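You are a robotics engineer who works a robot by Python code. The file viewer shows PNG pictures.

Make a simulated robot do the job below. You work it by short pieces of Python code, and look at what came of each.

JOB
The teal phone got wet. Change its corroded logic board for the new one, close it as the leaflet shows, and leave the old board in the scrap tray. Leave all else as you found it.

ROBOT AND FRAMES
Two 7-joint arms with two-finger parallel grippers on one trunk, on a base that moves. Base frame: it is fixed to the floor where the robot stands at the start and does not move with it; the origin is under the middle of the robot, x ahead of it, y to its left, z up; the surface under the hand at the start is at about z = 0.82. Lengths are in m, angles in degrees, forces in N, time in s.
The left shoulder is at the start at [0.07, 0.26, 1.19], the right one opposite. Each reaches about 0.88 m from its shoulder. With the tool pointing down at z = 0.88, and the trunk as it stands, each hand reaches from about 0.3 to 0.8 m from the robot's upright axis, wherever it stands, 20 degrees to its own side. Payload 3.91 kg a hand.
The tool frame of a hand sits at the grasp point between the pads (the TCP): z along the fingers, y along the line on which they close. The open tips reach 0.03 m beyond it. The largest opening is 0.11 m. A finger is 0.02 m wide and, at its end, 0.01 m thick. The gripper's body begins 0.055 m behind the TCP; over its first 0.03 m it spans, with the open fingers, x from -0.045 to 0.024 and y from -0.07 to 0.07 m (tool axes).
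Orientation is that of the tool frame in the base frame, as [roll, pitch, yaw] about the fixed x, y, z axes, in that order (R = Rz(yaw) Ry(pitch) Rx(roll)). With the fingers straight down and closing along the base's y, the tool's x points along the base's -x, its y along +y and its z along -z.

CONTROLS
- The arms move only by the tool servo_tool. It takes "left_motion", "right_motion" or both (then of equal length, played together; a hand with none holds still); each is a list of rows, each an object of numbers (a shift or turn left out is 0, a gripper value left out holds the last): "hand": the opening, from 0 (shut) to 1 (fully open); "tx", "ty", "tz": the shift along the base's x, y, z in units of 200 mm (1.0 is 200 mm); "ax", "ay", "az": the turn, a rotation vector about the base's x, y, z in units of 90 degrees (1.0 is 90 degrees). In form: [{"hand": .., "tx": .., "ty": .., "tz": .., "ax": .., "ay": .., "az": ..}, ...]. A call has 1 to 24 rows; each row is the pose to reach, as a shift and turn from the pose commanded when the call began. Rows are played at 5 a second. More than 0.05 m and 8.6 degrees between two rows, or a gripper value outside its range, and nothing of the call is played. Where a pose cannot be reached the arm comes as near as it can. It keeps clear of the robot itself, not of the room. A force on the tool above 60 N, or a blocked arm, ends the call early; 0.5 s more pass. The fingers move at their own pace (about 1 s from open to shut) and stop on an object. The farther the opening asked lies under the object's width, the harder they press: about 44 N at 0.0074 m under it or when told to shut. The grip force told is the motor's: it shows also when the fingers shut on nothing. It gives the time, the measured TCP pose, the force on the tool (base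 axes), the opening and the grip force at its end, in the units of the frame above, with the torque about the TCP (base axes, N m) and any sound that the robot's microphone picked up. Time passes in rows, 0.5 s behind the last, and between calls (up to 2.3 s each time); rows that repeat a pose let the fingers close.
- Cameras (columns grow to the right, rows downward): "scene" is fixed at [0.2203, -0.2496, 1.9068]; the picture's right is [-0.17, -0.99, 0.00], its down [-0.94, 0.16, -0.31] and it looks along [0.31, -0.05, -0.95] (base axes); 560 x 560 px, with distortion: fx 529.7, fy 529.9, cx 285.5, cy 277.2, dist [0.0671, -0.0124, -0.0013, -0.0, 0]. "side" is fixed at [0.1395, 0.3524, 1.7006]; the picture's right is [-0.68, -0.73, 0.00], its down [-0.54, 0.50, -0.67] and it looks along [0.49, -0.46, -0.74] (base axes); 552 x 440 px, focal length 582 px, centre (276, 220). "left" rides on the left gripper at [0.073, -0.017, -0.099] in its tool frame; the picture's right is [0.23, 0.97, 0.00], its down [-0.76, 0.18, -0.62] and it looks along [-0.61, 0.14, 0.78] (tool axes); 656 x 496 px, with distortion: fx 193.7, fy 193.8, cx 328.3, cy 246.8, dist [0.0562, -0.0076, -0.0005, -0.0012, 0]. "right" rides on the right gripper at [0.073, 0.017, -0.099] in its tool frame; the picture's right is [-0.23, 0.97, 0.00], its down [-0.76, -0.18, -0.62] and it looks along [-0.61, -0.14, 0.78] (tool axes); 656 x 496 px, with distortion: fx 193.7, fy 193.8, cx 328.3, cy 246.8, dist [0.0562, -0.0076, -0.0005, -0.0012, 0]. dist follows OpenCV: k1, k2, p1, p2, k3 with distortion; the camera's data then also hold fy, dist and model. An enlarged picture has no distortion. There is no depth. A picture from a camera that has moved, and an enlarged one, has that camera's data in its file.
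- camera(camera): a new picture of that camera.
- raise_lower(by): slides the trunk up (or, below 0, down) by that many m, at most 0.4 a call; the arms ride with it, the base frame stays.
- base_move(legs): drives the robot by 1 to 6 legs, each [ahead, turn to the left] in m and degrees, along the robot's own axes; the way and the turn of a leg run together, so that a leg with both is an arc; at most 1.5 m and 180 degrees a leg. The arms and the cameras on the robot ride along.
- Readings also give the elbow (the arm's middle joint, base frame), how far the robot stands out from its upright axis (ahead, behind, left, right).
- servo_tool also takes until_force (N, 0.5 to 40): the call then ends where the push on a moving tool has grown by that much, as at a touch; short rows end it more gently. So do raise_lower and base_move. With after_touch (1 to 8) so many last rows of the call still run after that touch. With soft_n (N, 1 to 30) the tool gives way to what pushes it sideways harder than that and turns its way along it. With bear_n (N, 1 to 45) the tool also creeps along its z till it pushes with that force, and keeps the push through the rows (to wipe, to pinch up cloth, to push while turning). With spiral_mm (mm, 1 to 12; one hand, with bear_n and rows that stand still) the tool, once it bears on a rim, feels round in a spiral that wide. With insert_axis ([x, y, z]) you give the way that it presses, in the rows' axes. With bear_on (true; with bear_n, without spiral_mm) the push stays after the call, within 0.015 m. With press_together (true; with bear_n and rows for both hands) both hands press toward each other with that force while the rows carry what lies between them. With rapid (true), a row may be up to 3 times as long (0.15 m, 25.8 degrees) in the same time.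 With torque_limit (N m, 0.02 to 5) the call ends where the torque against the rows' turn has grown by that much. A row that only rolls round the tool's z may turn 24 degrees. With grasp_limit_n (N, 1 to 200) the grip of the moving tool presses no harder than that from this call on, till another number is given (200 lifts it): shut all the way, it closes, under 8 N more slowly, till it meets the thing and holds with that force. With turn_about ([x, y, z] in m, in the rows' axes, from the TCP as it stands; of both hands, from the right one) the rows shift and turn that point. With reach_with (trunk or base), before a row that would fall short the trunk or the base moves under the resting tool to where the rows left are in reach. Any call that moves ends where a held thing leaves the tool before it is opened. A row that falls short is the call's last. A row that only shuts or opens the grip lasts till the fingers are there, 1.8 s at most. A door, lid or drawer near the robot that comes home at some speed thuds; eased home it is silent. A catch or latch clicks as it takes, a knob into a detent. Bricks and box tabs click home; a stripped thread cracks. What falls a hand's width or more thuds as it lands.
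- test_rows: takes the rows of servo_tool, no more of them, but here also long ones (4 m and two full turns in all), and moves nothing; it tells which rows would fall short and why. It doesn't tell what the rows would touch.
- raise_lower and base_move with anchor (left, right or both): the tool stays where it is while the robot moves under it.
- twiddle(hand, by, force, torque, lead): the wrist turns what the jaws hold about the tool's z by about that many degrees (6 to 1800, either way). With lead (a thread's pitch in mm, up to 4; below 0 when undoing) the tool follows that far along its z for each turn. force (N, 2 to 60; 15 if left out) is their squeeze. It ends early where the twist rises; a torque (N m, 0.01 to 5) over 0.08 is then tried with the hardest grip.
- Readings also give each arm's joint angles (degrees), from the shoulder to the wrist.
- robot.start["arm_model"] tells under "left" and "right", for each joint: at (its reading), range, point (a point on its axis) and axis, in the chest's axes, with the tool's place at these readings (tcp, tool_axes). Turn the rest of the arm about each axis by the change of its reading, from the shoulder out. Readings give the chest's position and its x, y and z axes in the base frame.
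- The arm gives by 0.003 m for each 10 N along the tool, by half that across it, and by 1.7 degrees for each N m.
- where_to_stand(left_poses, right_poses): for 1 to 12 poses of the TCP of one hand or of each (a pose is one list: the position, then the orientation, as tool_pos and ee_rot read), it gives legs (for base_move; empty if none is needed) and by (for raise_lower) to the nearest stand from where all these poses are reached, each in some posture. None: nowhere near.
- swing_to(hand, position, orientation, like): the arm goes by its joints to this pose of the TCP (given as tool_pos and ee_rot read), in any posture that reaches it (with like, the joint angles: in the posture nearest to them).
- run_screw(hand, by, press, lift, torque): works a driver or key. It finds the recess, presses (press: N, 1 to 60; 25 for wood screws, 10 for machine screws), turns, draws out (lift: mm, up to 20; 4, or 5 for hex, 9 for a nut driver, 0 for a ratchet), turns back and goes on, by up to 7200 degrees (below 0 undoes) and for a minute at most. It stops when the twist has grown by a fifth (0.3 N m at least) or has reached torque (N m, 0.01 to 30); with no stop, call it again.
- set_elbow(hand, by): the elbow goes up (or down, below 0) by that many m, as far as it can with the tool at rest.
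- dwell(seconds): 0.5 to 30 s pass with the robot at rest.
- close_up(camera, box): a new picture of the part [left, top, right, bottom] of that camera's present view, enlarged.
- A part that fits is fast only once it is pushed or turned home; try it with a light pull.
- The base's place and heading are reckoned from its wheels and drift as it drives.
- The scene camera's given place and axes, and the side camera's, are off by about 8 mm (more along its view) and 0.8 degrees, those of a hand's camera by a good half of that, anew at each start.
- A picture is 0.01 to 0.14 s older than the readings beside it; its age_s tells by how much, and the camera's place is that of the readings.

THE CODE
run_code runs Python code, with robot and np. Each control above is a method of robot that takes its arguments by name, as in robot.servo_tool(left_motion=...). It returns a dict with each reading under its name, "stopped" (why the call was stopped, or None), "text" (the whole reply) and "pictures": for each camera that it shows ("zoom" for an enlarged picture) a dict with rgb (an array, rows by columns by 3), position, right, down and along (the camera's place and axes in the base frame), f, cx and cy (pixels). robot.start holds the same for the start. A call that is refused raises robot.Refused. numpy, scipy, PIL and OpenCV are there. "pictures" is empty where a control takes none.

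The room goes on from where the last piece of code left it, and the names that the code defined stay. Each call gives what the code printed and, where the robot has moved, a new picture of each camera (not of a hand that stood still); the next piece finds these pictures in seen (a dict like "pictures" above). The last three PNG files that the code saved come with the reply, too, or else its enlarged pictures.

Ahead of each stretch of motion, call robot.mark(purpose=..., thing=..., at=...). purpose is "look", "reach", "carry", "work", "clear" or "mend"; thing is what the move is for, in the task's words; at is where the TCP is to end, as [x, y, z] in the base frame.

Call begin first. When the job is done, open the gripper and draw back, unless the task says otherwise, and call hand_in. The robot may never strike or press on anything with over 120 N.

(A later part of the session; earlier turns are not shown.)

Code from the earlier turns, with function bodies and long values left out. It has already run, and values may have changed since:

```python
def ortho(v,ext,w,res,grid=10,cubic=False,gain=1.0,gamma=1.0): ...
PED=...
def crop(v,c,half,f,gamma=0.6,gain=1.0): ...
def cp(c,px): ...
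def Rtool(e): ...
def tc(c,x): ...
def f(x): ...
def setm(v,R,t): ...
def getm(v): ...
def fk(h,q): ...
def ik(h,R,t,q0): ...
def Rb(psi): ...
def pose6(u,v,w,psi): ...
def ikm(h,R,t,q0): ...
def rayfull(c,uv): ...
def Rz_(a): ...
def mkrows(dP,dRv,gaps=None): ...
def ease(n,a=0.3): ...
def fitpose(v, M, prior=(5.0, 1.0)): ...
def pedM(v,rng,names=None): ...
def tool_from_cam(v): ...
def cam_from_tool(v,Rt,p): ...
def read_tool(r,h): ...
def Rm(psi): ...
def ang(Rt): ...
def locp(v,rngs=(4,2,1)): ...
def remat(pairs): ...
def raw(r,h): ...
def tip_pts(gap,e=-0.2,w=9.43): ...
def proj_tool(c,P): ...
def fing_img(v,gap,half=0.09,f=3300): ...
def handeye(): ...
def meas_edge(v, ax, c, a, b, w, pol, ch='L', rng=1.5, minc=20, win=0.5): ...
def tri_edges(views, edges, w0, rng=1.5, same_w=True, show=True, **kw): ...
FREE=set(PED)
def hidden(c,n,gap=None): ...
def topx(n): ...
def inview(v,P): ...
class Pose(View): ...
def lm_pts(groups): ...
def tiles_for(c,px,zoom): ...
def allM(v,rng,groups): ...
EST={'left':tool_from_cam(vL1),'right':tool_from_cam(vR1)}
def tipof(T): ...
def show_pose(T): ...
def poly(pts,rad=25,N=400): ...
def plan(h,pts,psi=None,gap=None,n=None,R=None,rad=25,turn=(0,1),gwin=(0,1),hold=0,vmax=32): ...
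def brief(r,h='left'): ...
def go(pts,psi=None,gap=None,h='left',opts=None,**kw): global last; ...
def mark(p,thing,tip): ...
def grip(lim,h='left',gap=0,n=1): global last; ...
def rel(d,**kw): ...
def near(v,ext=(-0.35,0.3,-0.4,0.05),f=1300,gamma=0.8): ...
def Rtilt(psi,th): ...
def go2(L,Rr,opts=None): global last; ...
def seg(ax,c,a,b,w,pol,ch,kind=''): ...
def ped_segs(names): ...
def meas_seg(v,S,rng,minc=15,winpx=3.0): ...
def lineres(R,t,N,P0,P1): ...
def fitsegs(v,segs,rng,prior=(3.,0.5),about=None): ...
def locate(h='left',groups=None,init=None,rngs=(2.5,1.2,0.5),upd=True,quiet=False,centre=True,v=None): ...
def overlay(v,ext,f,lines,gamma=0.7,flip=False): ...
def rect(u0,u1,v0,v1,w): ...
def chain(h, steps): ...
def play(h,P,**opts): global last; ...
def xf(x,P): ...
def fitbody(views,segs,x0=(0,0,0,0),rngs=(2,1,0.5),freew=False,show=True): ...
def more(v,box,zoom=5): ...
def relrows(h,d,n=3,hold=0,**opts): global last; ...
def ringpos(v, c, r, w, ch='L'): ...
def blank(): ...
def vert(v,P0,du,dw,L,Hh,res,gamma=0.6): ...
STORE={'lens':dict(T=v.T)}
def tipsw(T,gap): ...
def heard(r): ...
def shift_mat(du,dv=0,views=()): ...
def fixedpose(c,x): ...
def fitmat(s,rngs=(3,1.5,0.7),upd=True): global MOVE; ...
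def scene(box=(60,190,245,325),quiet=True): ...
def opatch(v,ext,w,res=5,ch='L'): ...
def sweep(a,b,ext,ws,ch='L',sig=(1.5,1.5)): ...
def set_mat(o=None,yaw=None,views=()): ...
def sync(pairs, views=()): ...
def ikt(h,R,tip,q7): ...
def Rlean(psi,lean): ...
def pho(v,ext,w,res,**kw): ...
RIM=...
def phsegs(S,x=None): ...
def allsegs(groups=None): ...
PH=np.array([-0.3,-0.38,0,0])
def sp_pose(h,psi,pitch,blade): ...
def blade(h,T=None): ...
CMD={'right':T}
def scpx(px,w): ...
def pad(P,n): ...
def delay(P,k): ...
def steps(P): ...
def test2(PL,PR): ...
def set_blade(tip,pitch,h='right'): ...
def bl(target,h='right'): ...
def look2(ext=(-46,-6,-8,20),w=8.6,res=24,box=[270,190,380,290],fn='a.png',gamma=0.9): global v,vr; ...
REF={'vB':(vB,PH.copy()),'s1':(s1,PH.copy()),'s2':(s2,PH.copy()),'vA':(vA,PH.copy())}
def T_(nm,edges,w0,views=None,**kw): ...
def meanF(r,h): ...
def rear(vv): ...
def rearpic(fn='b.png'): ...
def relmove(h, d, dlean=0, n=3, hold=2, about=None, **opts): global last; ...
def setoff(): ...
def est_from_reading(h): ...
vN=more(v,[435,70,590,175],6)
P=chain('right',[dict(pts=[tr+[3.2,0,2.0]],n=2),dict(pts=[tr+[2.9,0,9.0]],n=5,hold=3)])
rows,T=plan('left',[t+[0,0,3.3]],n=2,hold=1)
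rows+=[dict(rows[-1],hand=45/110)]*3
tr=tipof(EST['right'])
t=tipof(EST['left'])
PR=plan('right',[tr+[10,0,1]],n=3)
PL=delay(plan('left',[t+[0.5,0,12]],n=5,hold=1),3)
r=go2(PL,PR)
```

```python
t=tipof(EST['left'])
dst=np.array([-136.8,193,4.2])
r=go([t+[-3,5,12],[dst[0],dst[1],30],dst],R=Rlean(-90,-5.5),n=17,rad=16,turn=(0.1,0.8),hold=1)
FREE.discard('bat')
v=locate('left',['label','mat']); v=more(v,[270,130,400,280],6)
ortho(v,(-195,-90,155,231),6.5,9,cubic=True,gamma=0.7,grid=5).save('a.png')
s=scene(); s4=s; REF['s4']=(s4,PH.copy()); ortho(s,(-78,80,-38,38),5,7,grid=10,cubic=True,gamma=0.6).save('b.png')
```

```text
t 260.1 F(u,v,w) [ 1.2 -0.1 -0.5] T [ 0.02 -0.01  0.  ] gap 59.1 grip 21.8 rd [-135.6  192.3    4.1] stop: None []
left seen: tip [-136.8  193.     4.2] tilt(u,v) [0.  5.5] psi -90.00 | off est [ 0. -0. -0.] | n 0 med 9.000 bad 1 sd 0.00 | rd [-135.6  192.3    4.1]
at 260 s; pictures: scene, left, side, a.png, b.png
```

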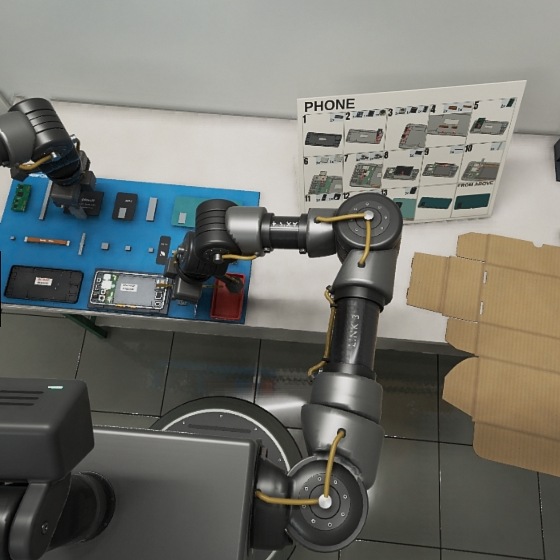

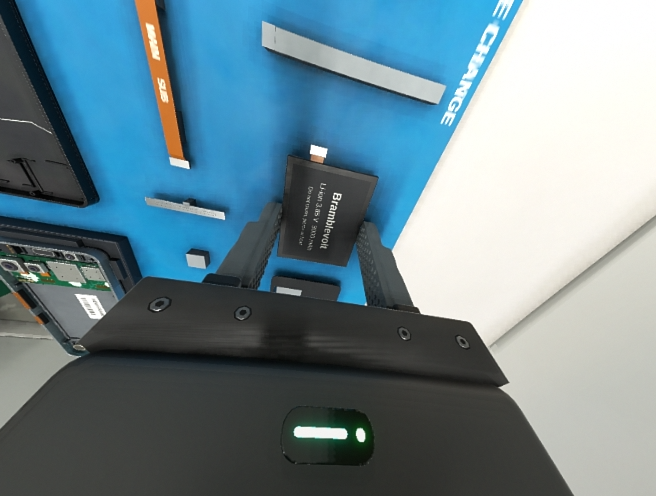

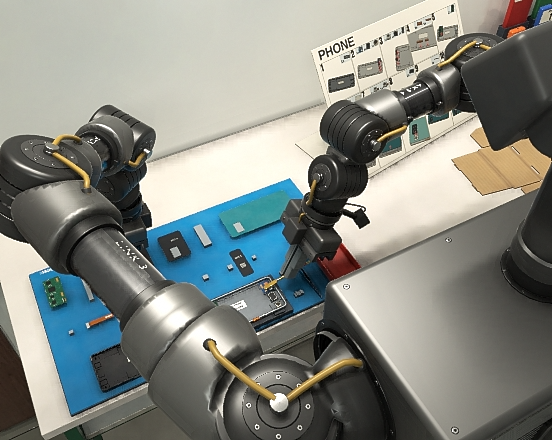

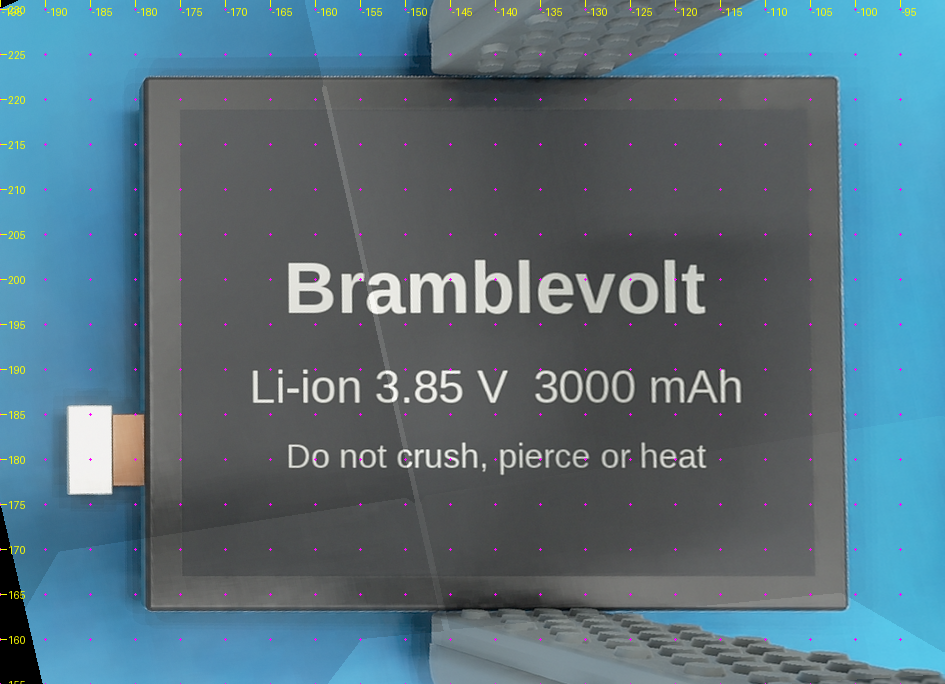

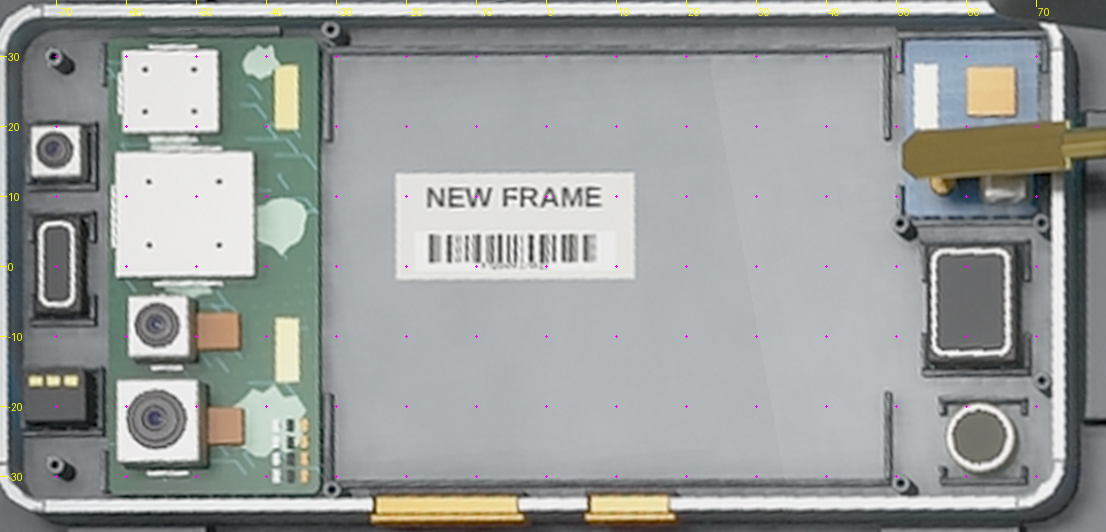

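```python
t=tipof(EST['left'])
rows,T=plan('left',[t+[0,0,-2.9]],n=3,hold=1)
rows+=[dict(rows[-1],hand=68/110)]*3
r=play('left',(rows,T))
print(PED.keys())
ortho(vN,(-240,-210,140,246),0,7,cubic=True,gamma=0.8,grid=5).save('b.png')
v=locate('left',['label','mat','rim']); v=more(v,[270,130,400,280],6)
ortho(v,(-195,-90,155,231),3.9,9,cubic=True,gamma=0.7,grid=5).save('a.png')
```

```text
t 261.7 F(u,v,w) [ 0.5  0.1 -0.4] T [-0.02 -0.02  0.01] gap 67.8 grip 0.1 rd [-136.   192.7    1.3] stop: None []
dict_keys(['a', 'b', 'vol', 'pow', 'shL', 'shS', 'camL', 'camS', 'brk', 'lens', 'bat', 'ucov', 'lcov', 'back'])
left seen: tip [-136.    192.7     1.73] tilt(u,v) [0.03 5.45] psi -90.02 | off est [ 0.8  -0.3   0.43] | n 4 med 0.000 bad 0 sd 1.41 | rd [-136.   192.7    1.3]
at 262 s; pictures: scene, left, side, b.png, a.png
```

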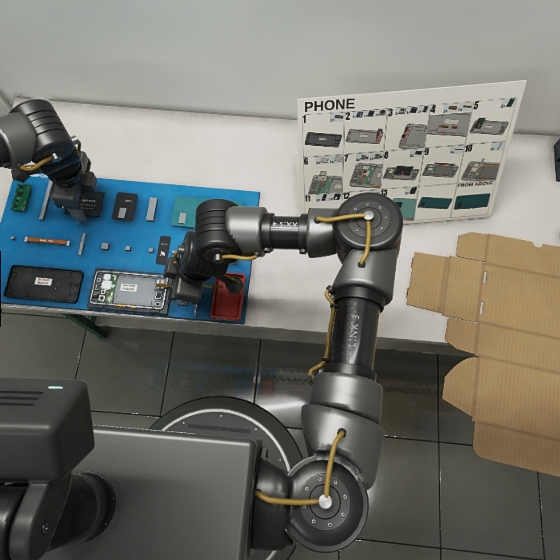

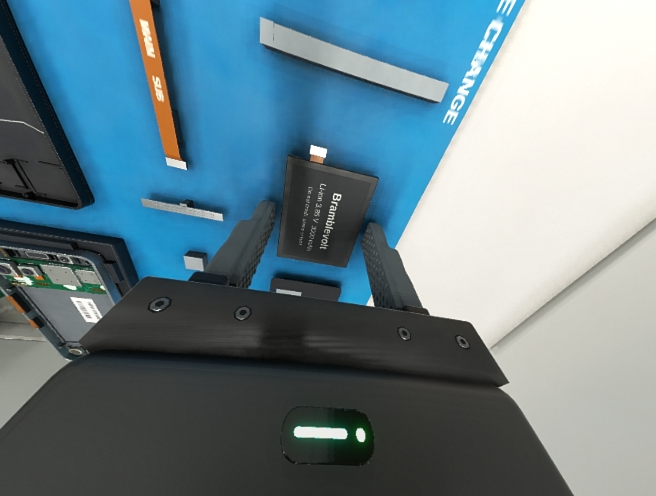

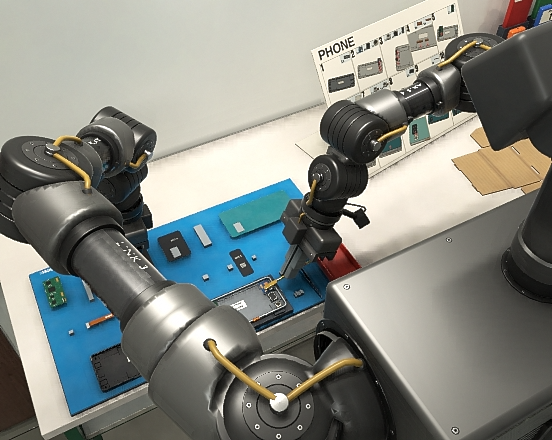

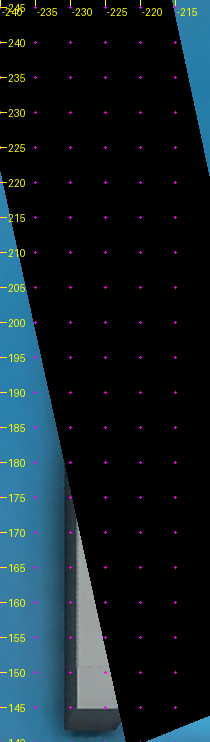

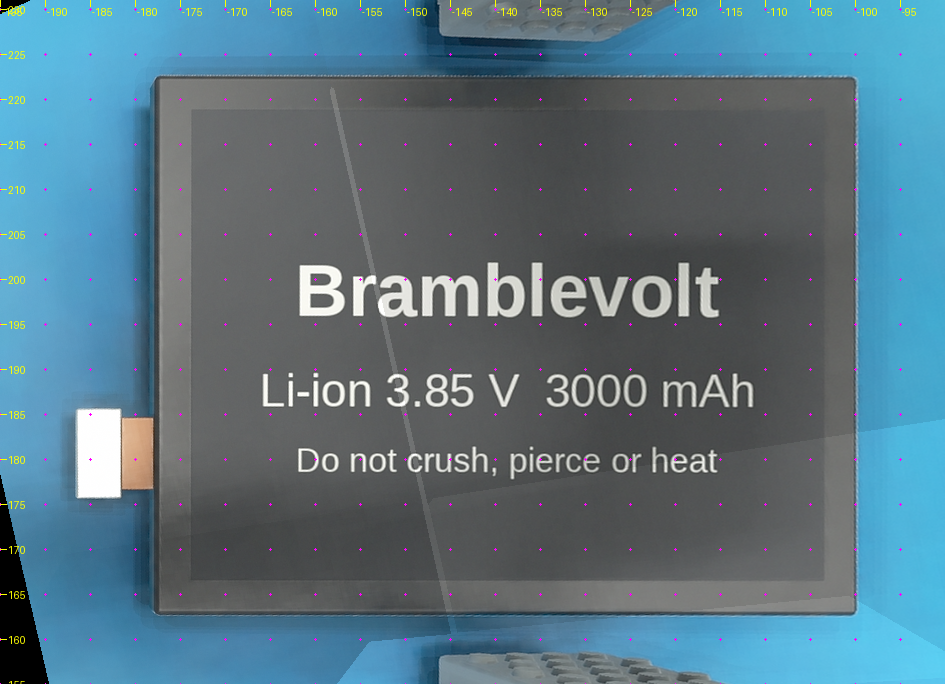

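```python
STORE['bat']=EST['left']
t=tipof(EST['left'])
dst=np.array([-49,-0.4,13.6])
PL=plan('left',[t+[0,0,30],[-49,-0.4,34],dst],psi=-90,gap=67,n=15,rad=16,turn=(0.1,0.8),hold=2)
R,tp=sp_pose('right',100,8.5,[-36,-22.3,11.0]); print(tp)
PR=delay(plan('right',[tp+[10,0,5],tp],R=R,n=10,rad=8,hold=2),4)
test2(PL,PR)
mark('reach','large camera, with the pry tool',tp)
r=go2(PL,PR)
look2(ext=(-66,-20,-36,0),w=7.5,res=22,box=[255,170,400,290]); x=fitbody([v],RIM,PH); PH[:]=x
print('floor',sweep(s4,v,(-20,8,2,12),np.arange(3,7,0.05)))
vE=v
a=vert(vE,[-41.9-0.8,-30,5.5],[0,1,0],[0,0,1],26,6,36,gamma=0.6); a.save('b.png')
```

```text
[ 11.9341 -13.5915  18.3066]
(17, np.float64(23.7), np.float64(0.74)) (16, np.float64(13.3), np.float64(1.53)) every row is in reach
t 265.2 F(u,v,w) [ 1.1 -0.6  0.8] T [-0.03  0.01  0.  ] gap 67.8 grip 0.0 rd [-46.7  -1.3  13.2] stop: None []
t 265.2 F(u,v,w) [-0.1 -0.4  1. ] T [0.02 0.01 0.03] gap 2.8 grip 44.4 rd [ 12.  -13.9  19.3] stop: None []
left seen: tip [-49.    -1.65  12.96] tilt(u,v) [-0.19  0.35] psi -89.91 | off est [-0.   -1.25 -0.64] | n 28 med 0.042 bad 0 sd 0.12 | rd [-46.7  -1.3  13.2]
right seen: tip [ 12.04 -14.13  19.32] tilt(u,v) [-4.57 27.35] psi 100.03 | off est [ 0.11 -0.54  1.01] | n 49 med 0.083 bad 1 sd 0.04 | rd [ 12.  -13.9  19.3]
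blade [-35.92 -22.74  12.04] in plane [-32.73 -23.04]
body [-0.59 -0.26  0.26  0.  ] sd [0.04 0.05 0.07 0.  ] n 12 res []
floor (4.55, 0.99)
at 265 s; pictures: scene, right, left, side, a.png, b.png
```

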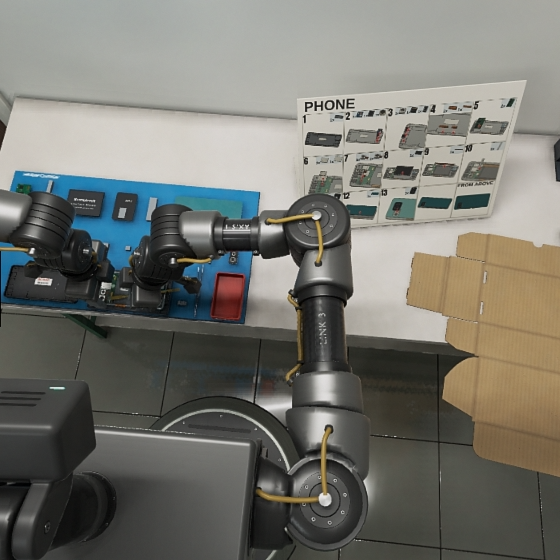

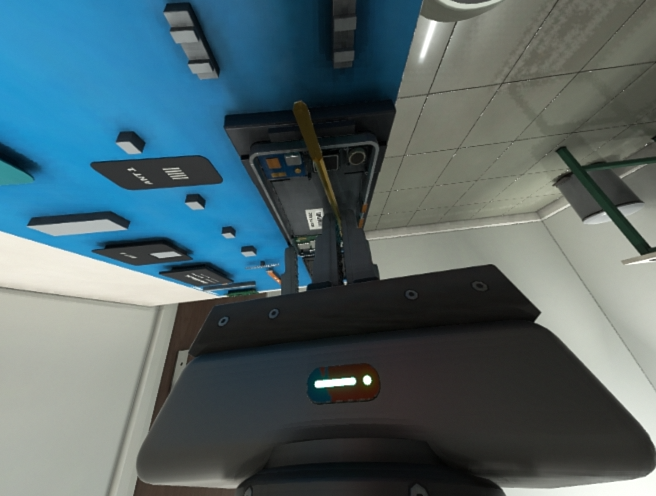

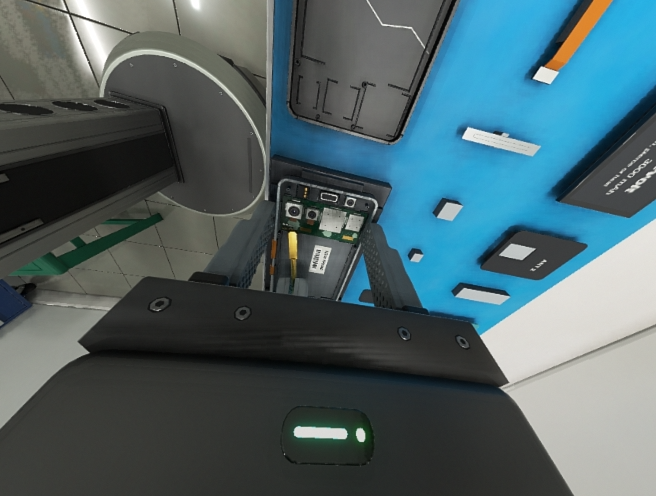

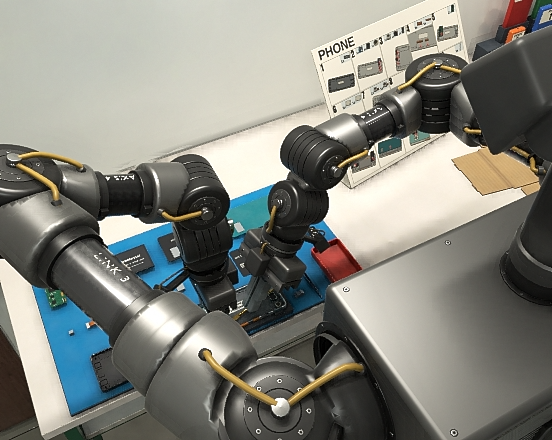

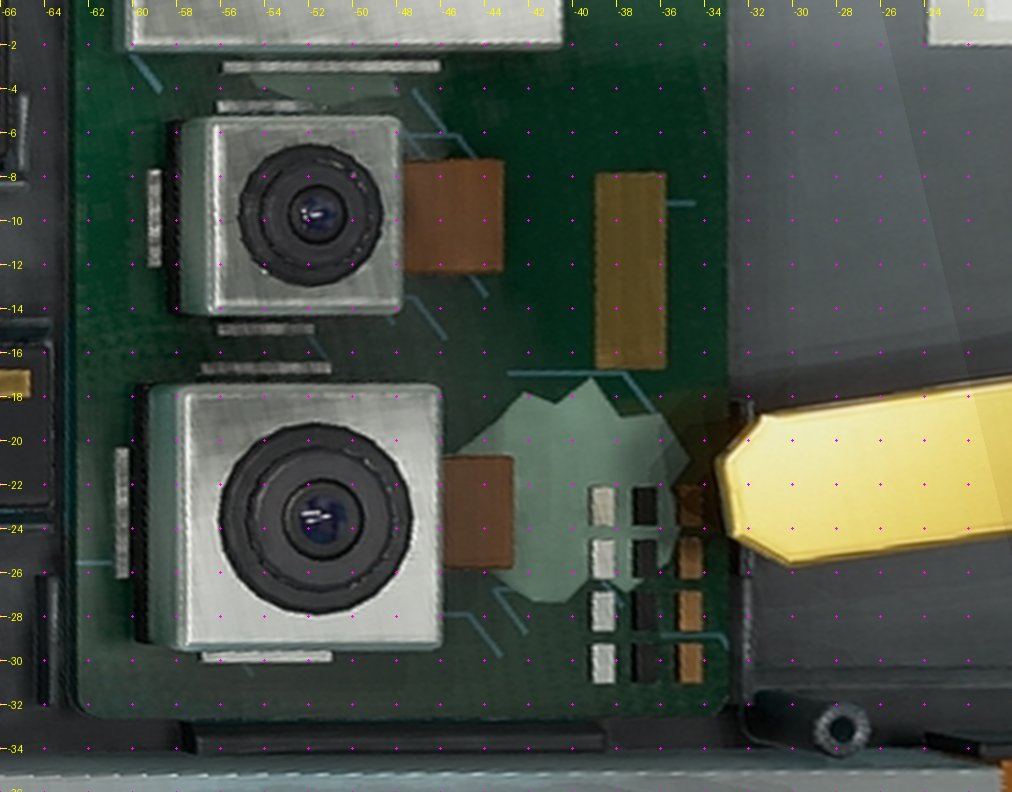

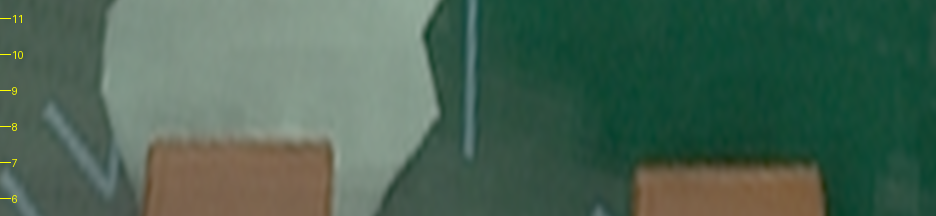

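```python
R,tp=sp_pose('right',100,6.5,[-41.0,-22.9,7.0])
PR=plan('right',[tp+[0.5,0,1.5],tp],R=R,n=5,rad=1,hold=2)
t=tipof(EST['left'])
PL=chain('left',[dict(pts=[[-49,-0.6,12.3]],psi=-90,n=2),dict(pts=[[-49,-0.6,8.0]],n=3,hold=1)])
mark('work','large camera, with the pry tool',tp)
r=go2(PL,PR); CMD['left']=PL[1]; print(meanF(r,'right'),meanF(r,'left'))
EST['left']=(EST['left'][0],EST['left'][1]+[0,0,3.1])
look2(ext=(-66,-20,-36,0),w=7.45,res=22,box=[255,170,400,290]); w_=rearpic()
```

```text
t 266.7 F(u,v,w) [-0.3 -0.3  3.4] T [-0.11  0.02 -0.03] gap 67.8 grip 0.1 rd [-49.5   0.1  11. ] stop: None []
t 266.7 F(u,v,w) [ 2.2 -0.5  1.4] T [-0.    0.11  0.  ] gap 2.8 grip 44.1 rd [  8.  -13.2  13.7] stop: None []
[1.43 0.42 2.22] [-0.38 -0.03  4.44]
left seen: tip [-49.25  -0.08  10.9 ] tilt(u,v) [ 0.25 -0.04] psi -90.01 | off est [-0.25  0.52 -0.2 ] | n 27 med 0.031 bad 0 sd 0.12 | rd [-49.5   0.1  11. ]
right seen: tip [  7.5  -13.85  12.63] tilt(u,v) [-5.21 29.21] psi 99.82 | off est [0.35 0.3  0.03] | n 48 med 0.067 bad 1 sd 0.04 | rd [  8.  -13.2  13.7]
blade [-40.67 -22.53   7.02] in plane [-40.95 -22.5 ]
at 267 s; pictures: scene, right, side, a.png, b.png
```

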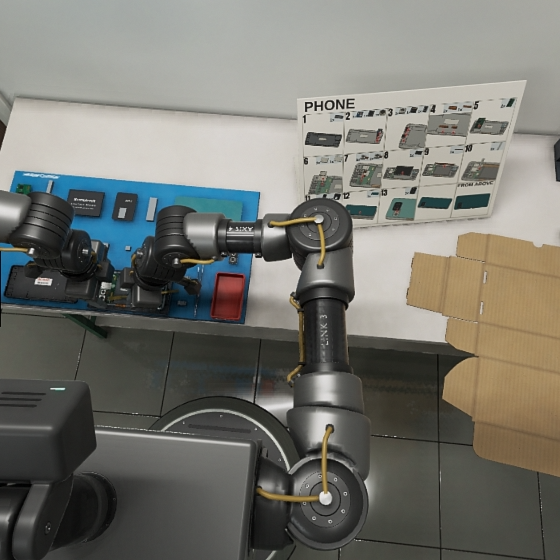

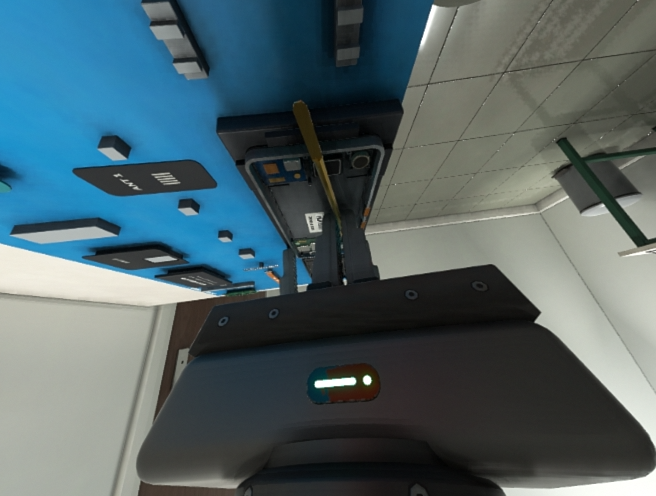

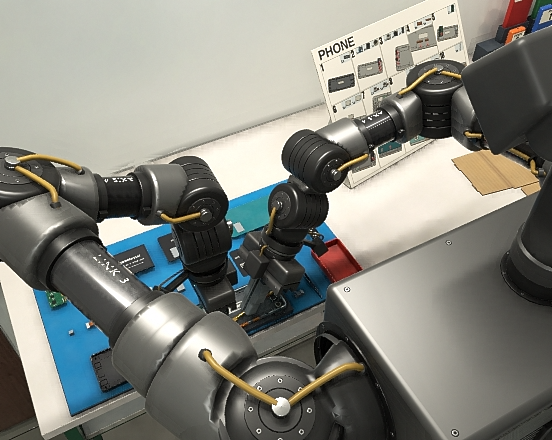

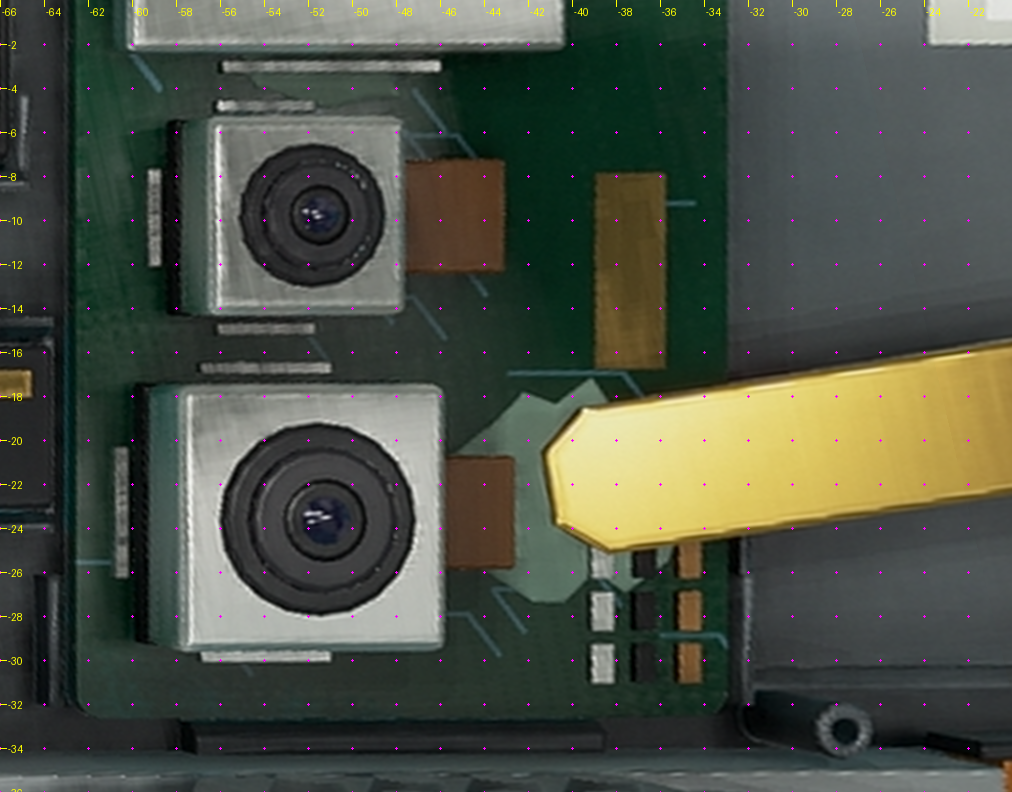

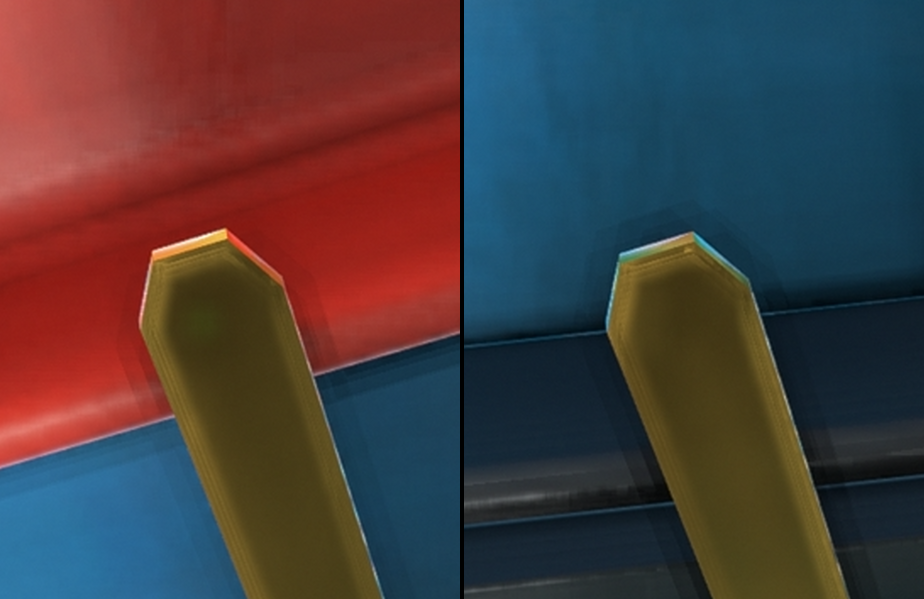

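```python
setoff()
r=relmove('right',[-5.0,-0.9,0.2],n=4,hold=3)
look2(ext=(-66,-20,-36,0),w=7.45,res=22,box=[255,170,400,290])
```

```text
t 268.2 F(u,v,w) [6.1 0.1 1.4] T [ 0.03 -0.03  0.02] gap 2.8 grip 43.7 rd [  5.9 -15.5  13.1] stop: None []
meanF [5.95 0.66 1.65]
left seen: tip [-49.25  -0.04  10.93] tilt(u,v) [ 0.18 -0.03] psi -90.09 | off est [0.   0.04 0.04] | n 27 med 0.025 bad 0 sd 0.11 | rd [-49.5   0.1  11. ]
right seen: tip [  5.47 -14.37  12.98] tilt(u,v) [-5.19 28.72] psi 99.80 | off est [0.06 1.76 0.95] | n 48 med 0.069 bad 1 sd 0.04 | rd [  5.9 -15.5  13.1]
blade [-42.65 -23.06   6.95] in plane [-42.97 -23.02]
at 268 s; pictures: scene, side, a.png
```

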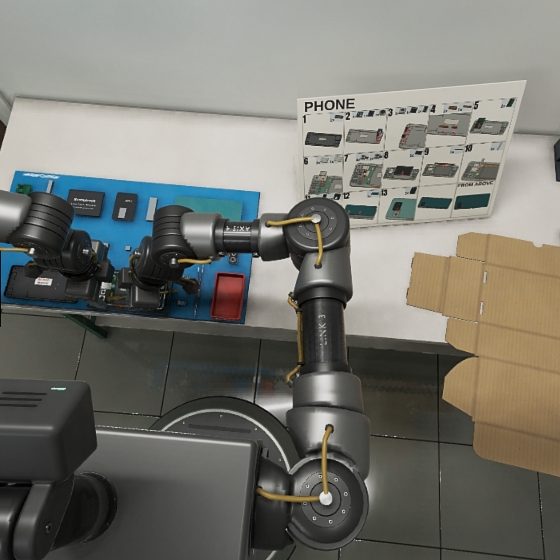

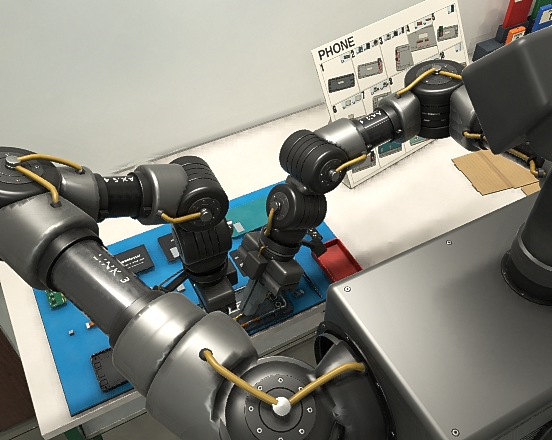

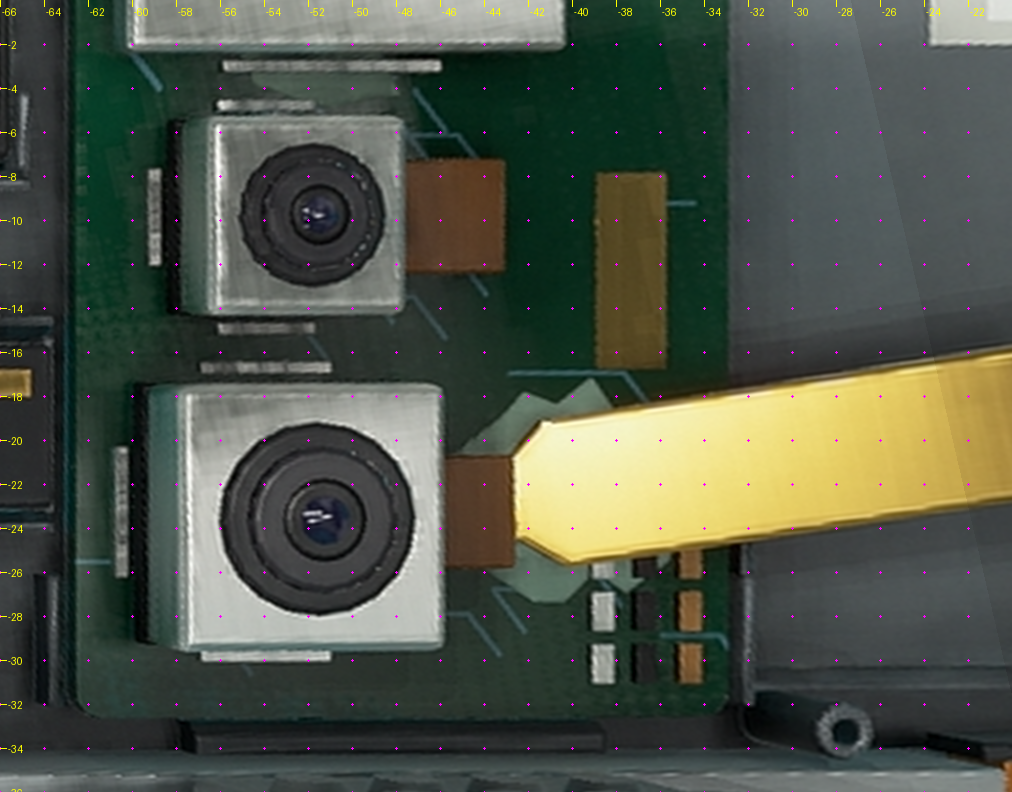

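```python
setoff(); tr=tipof(EST['right'])
P=chain('right',[dict(pts=[tr+[-1.0,-0.2,0.3]],n=1),dict(pts=[tr+[-1.2,-0.2,4.3]],n=3,hold=2)])
r=play('right',P); print(meanF(r,'right')); est_from_reading('right')
look2(ext=(-66,-20,-36,0),w=7.45,res=22,box=[255,170,400,290]); w_=rearpic()
```

```text
t 269.6 F(u,v,w) [1.  0.7 0.1] T [ 0.03 -0.01  0.04] gap 2.8 grip 43.8 rd [  0.2 -15.4  17.3] stop: None ['heard: pop']
[-0.4  -0.04 -0.37]
left seen: tip [-49.18   0.01  11.02] tilt(u,v) [ 0.13 -0.26] psi -90.00 | off est [0.06 0.05 0.09] | n 27 med 0.017 bad 0 sd 0.11 | rd [-49.4   0.1  11. ]
right seen: tip [  1.12 -15.09  17.05] tilt(u,v) [-5.22 29.02] psi 99.80 | off est [ 1.29 -0.87 -0.18] | n 49 med 0.078 bad 2 sd 0.05 | rd [  0.2 -15.4  17.3]
blade [-47.02 -23.78  11.27] in plane [-44.58 -24.1 ]
at 270 s; pictures: scene, right, side, a.png, b.png
```

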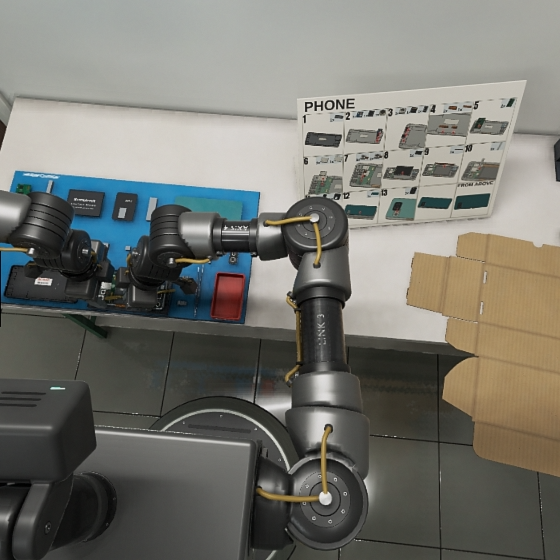

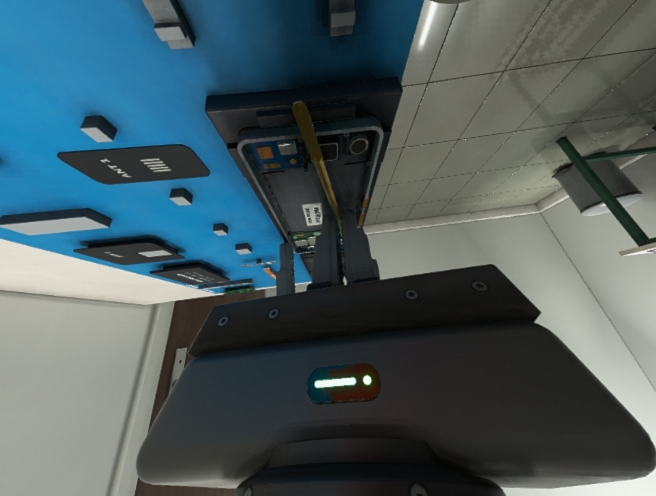

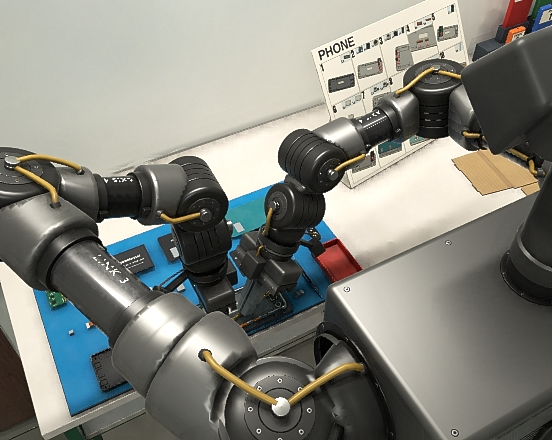

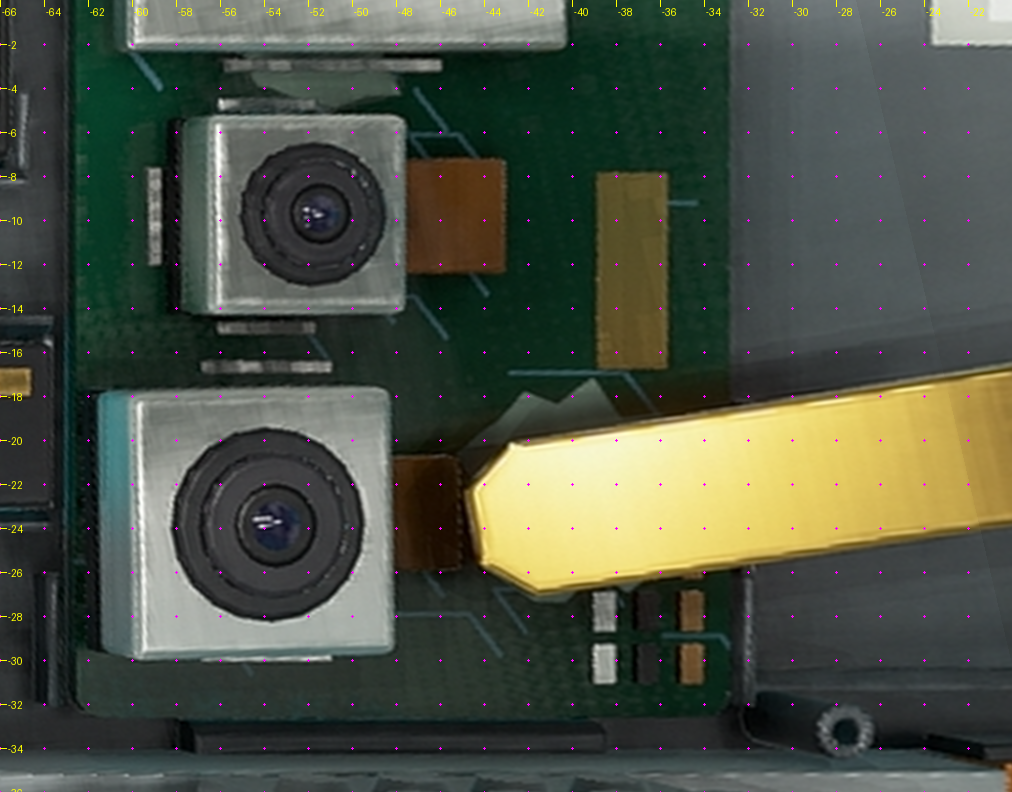

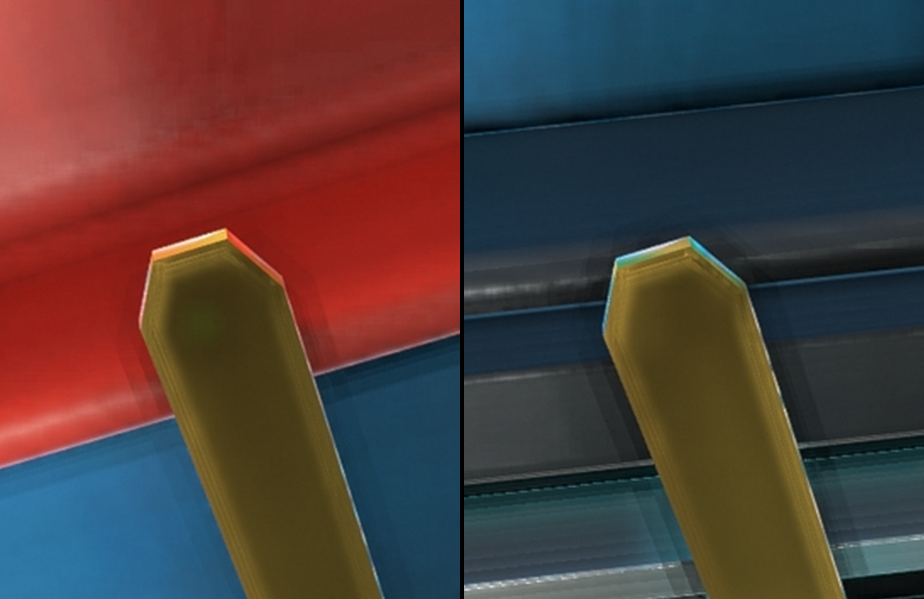

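```python
R,tp=sp_pose('right',90,6.5,[-41.6,-9.8,6.9])
mark('work','small camera, with the pry tool',tp)
r=go([tp+[1,0,3.5],tp],h='right',R=R,n=6,rad=3,hold=3); print(meanF(r,'right'))
look2(ext=(-66,-20,-30,6),w=7.45,res=22,box=[255,170,400,290])
```

```text
t 271.5 F(u,v,w) [-0.  -0.2  2.1] T [-0.03  0.12 -0.01] gap 2.8 grip 43.9 rd [ 7.5 -9.7 11.4] stop: None []
[ 0.21 -0.36  1.15]
left seen: tip [-49.18   0.02  10.99] tilt(u,v) [ 0.15 -0.24] psi -89.99 | off est [ 0.01  0.01 -0.03] | n 27 med 0.012 bad 0 sd 0.11 | rd [-49.4   0.1  11. ]
right seen: tip [  6.97 -10.24  12.61] tilt(u,v) [-0.31 29.81] psi 90.27 | off est [-0.37 -0.69  0.11] | n 50 med 0.054 bad 4 sd 0.06 | rd [ 7.5 -9.7 11.4]
blade [-41.98 -10.81   7.12] in plane [-42.2  -10.82]
at 272 s; pictures: scene, right, side, a.png
```

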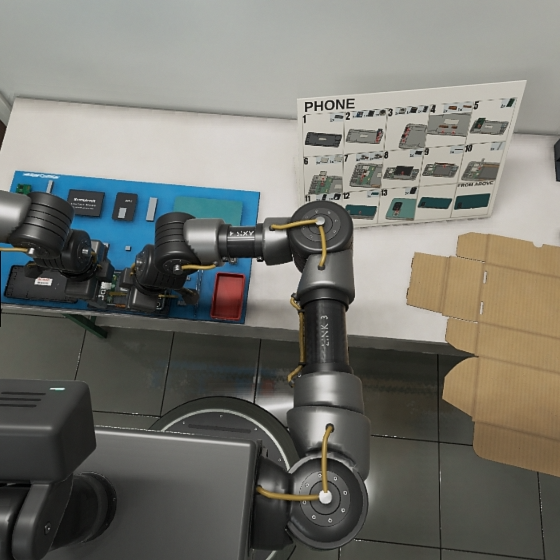

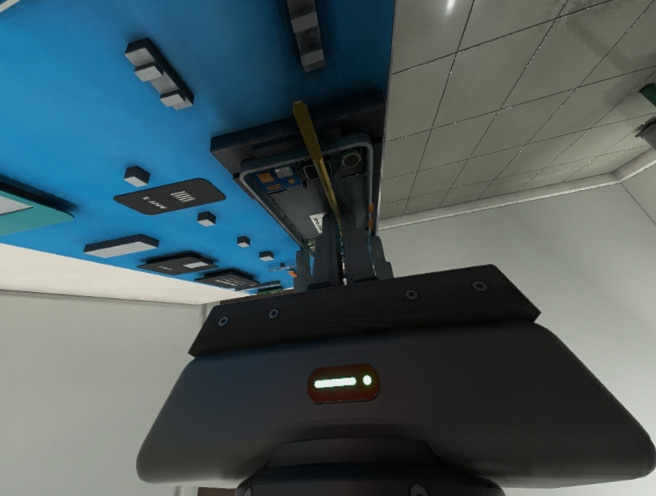

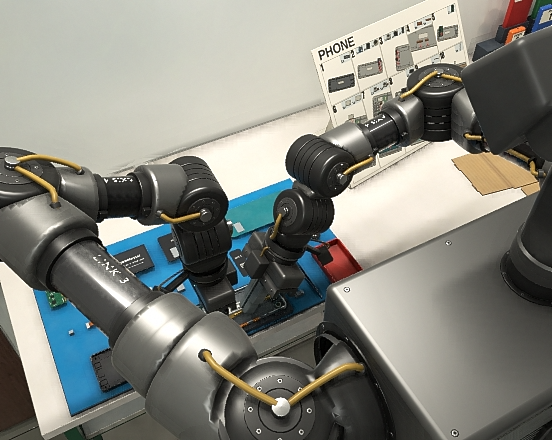

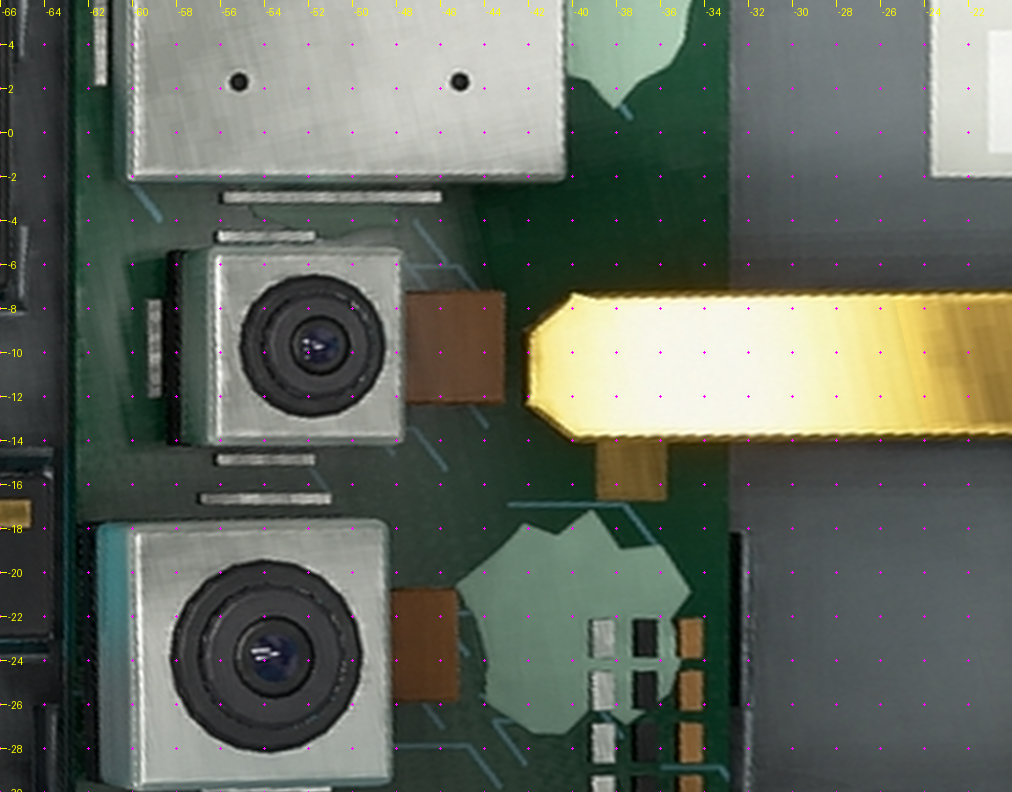

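```python
setoff(); tr=tipof(EST['right'])
P=chain('right',[dict(pts=[tr+[-4.3,0.8,0.1]],n=3,hold=1),dict(pts=[tr+[-4.4,0.8,3.3]],n=3,hold=2)])
r=play('right',P); print(meanF(r,'right')); est_from_reading('right')
look2(ext=(-66,-20,-30,6),w=7.45,res=22,box=[255,170,400,290])
```

```text
t 273.4 F(u,v,w) [ 4.1 -0.4 -1.8] T [-0.03 -0.18  0.03] gap 2.8 grip 43.6 rd [ 6.5 -8.3 15.4] stop: None []
[ 3.05 -0.58 -1.5 ]
left seen: tip [-49.16   0.01  10.98] tilt(u,v) [ 0.15 -0.16] psi -90.02 | off est [ 0.02 -0.01 -0.01] | n 27 med 0.017 bad 0 sd 0.11 | rd [-49.4   0.2  11. ]
right seen: tip [ 5.29 -8.9  13.91] tilt(u,v) [-0.23 29.08] psi 90.28 | off est [-0.75 -0.06 -2.75] | n 50 med 0.058 bad 3 sd 0.06 | rd [ 6.5 -8.3 15.4]
blade [-43.59  -9.44   7.8 ] in plane [-43.36  -9.43]
at 273 s; pictures: scene, side, a.png
```

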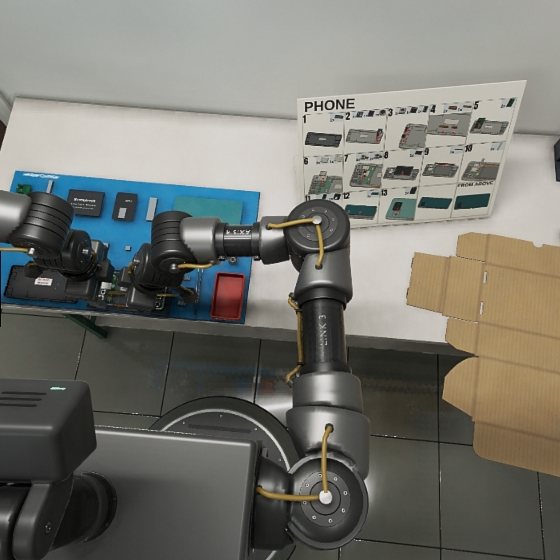

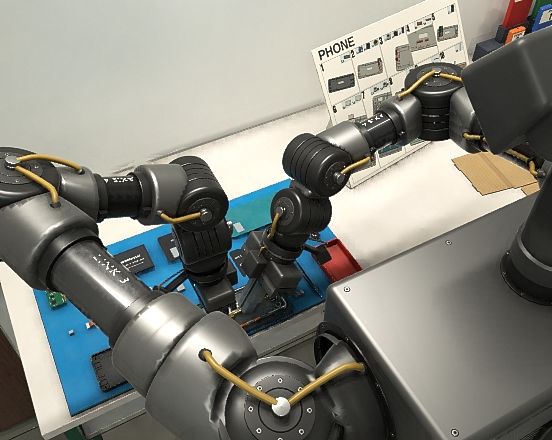

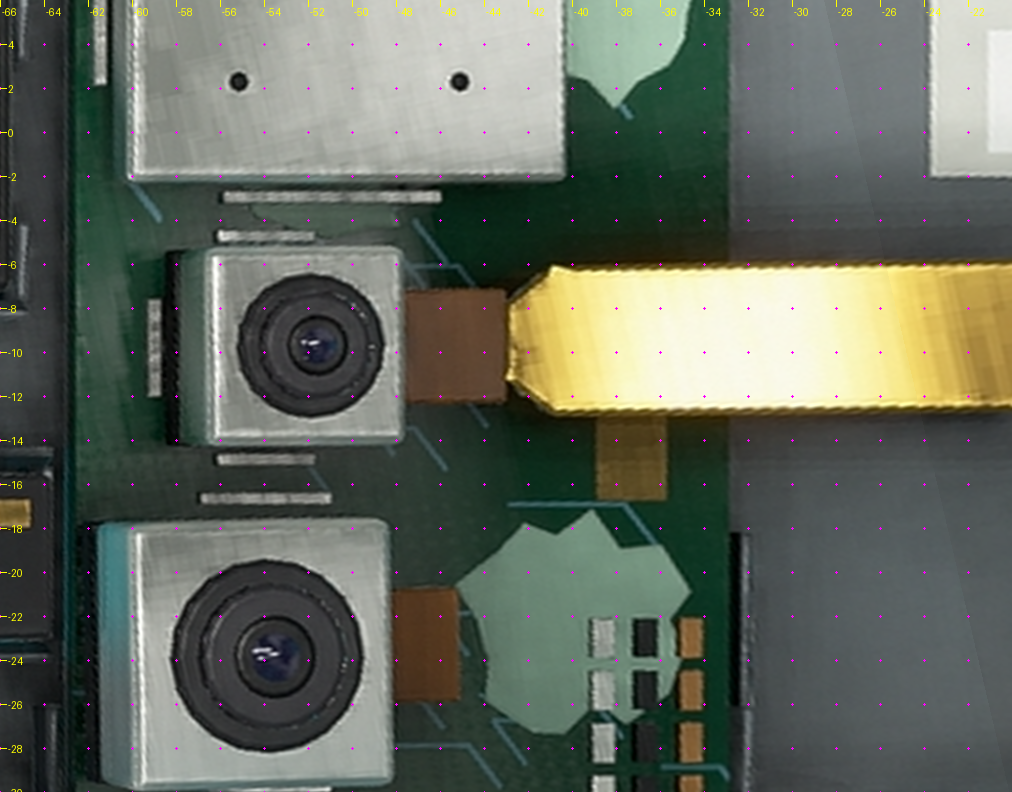

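```python
setoff(); tr=tipof(EST['right'])
P=chain('right',[dict(pts=[tr+[-1.8,0,0]],n=1),dict(pts=[tr+[-2.0,0,1.3]],n=2,hold=2)])
r=play('right',P); print(meanF(r,'right')); est_from_reading('right')
look2(ext=(-66,-20,-30,6),w=7.45,res=22,box=[255,170,400,290])
```

```text
t 274.5 F(u,v,w) [ 1.   0.3 -0.5] T [-0.03 -0.01  0.03] gap 2.8 grip 44.0 rd [ 1.4 -7.7 18.7] stop: None ['heard: pop']
[ 0.38 -0.27 -0.14]
left seen: tip [-49.06   0.03  10.99] tilt(u,v) [ 0.18 -0.25] psi -89.99 | off est [0.1  0.02 0.01] | n 27 med 0.010 bad 0 sd 0.11 | rd [-49.3   0.2  11. ]
right seen: tip [ 0.84 -7.8  16.99] tilt(u,v) [-0.22 29.58] psi 90.28 | off est [ 0.67  0.53 -0.23] | n 45 med 0.062 bad 2 sd 0.05 | rd [ 1.4 -7.7 18.7]
blade [-48.09  -8.34  11.3 ] in plane [-45.67  -8.19]
at 275 s; pictures: scene, right, side, a.png
```

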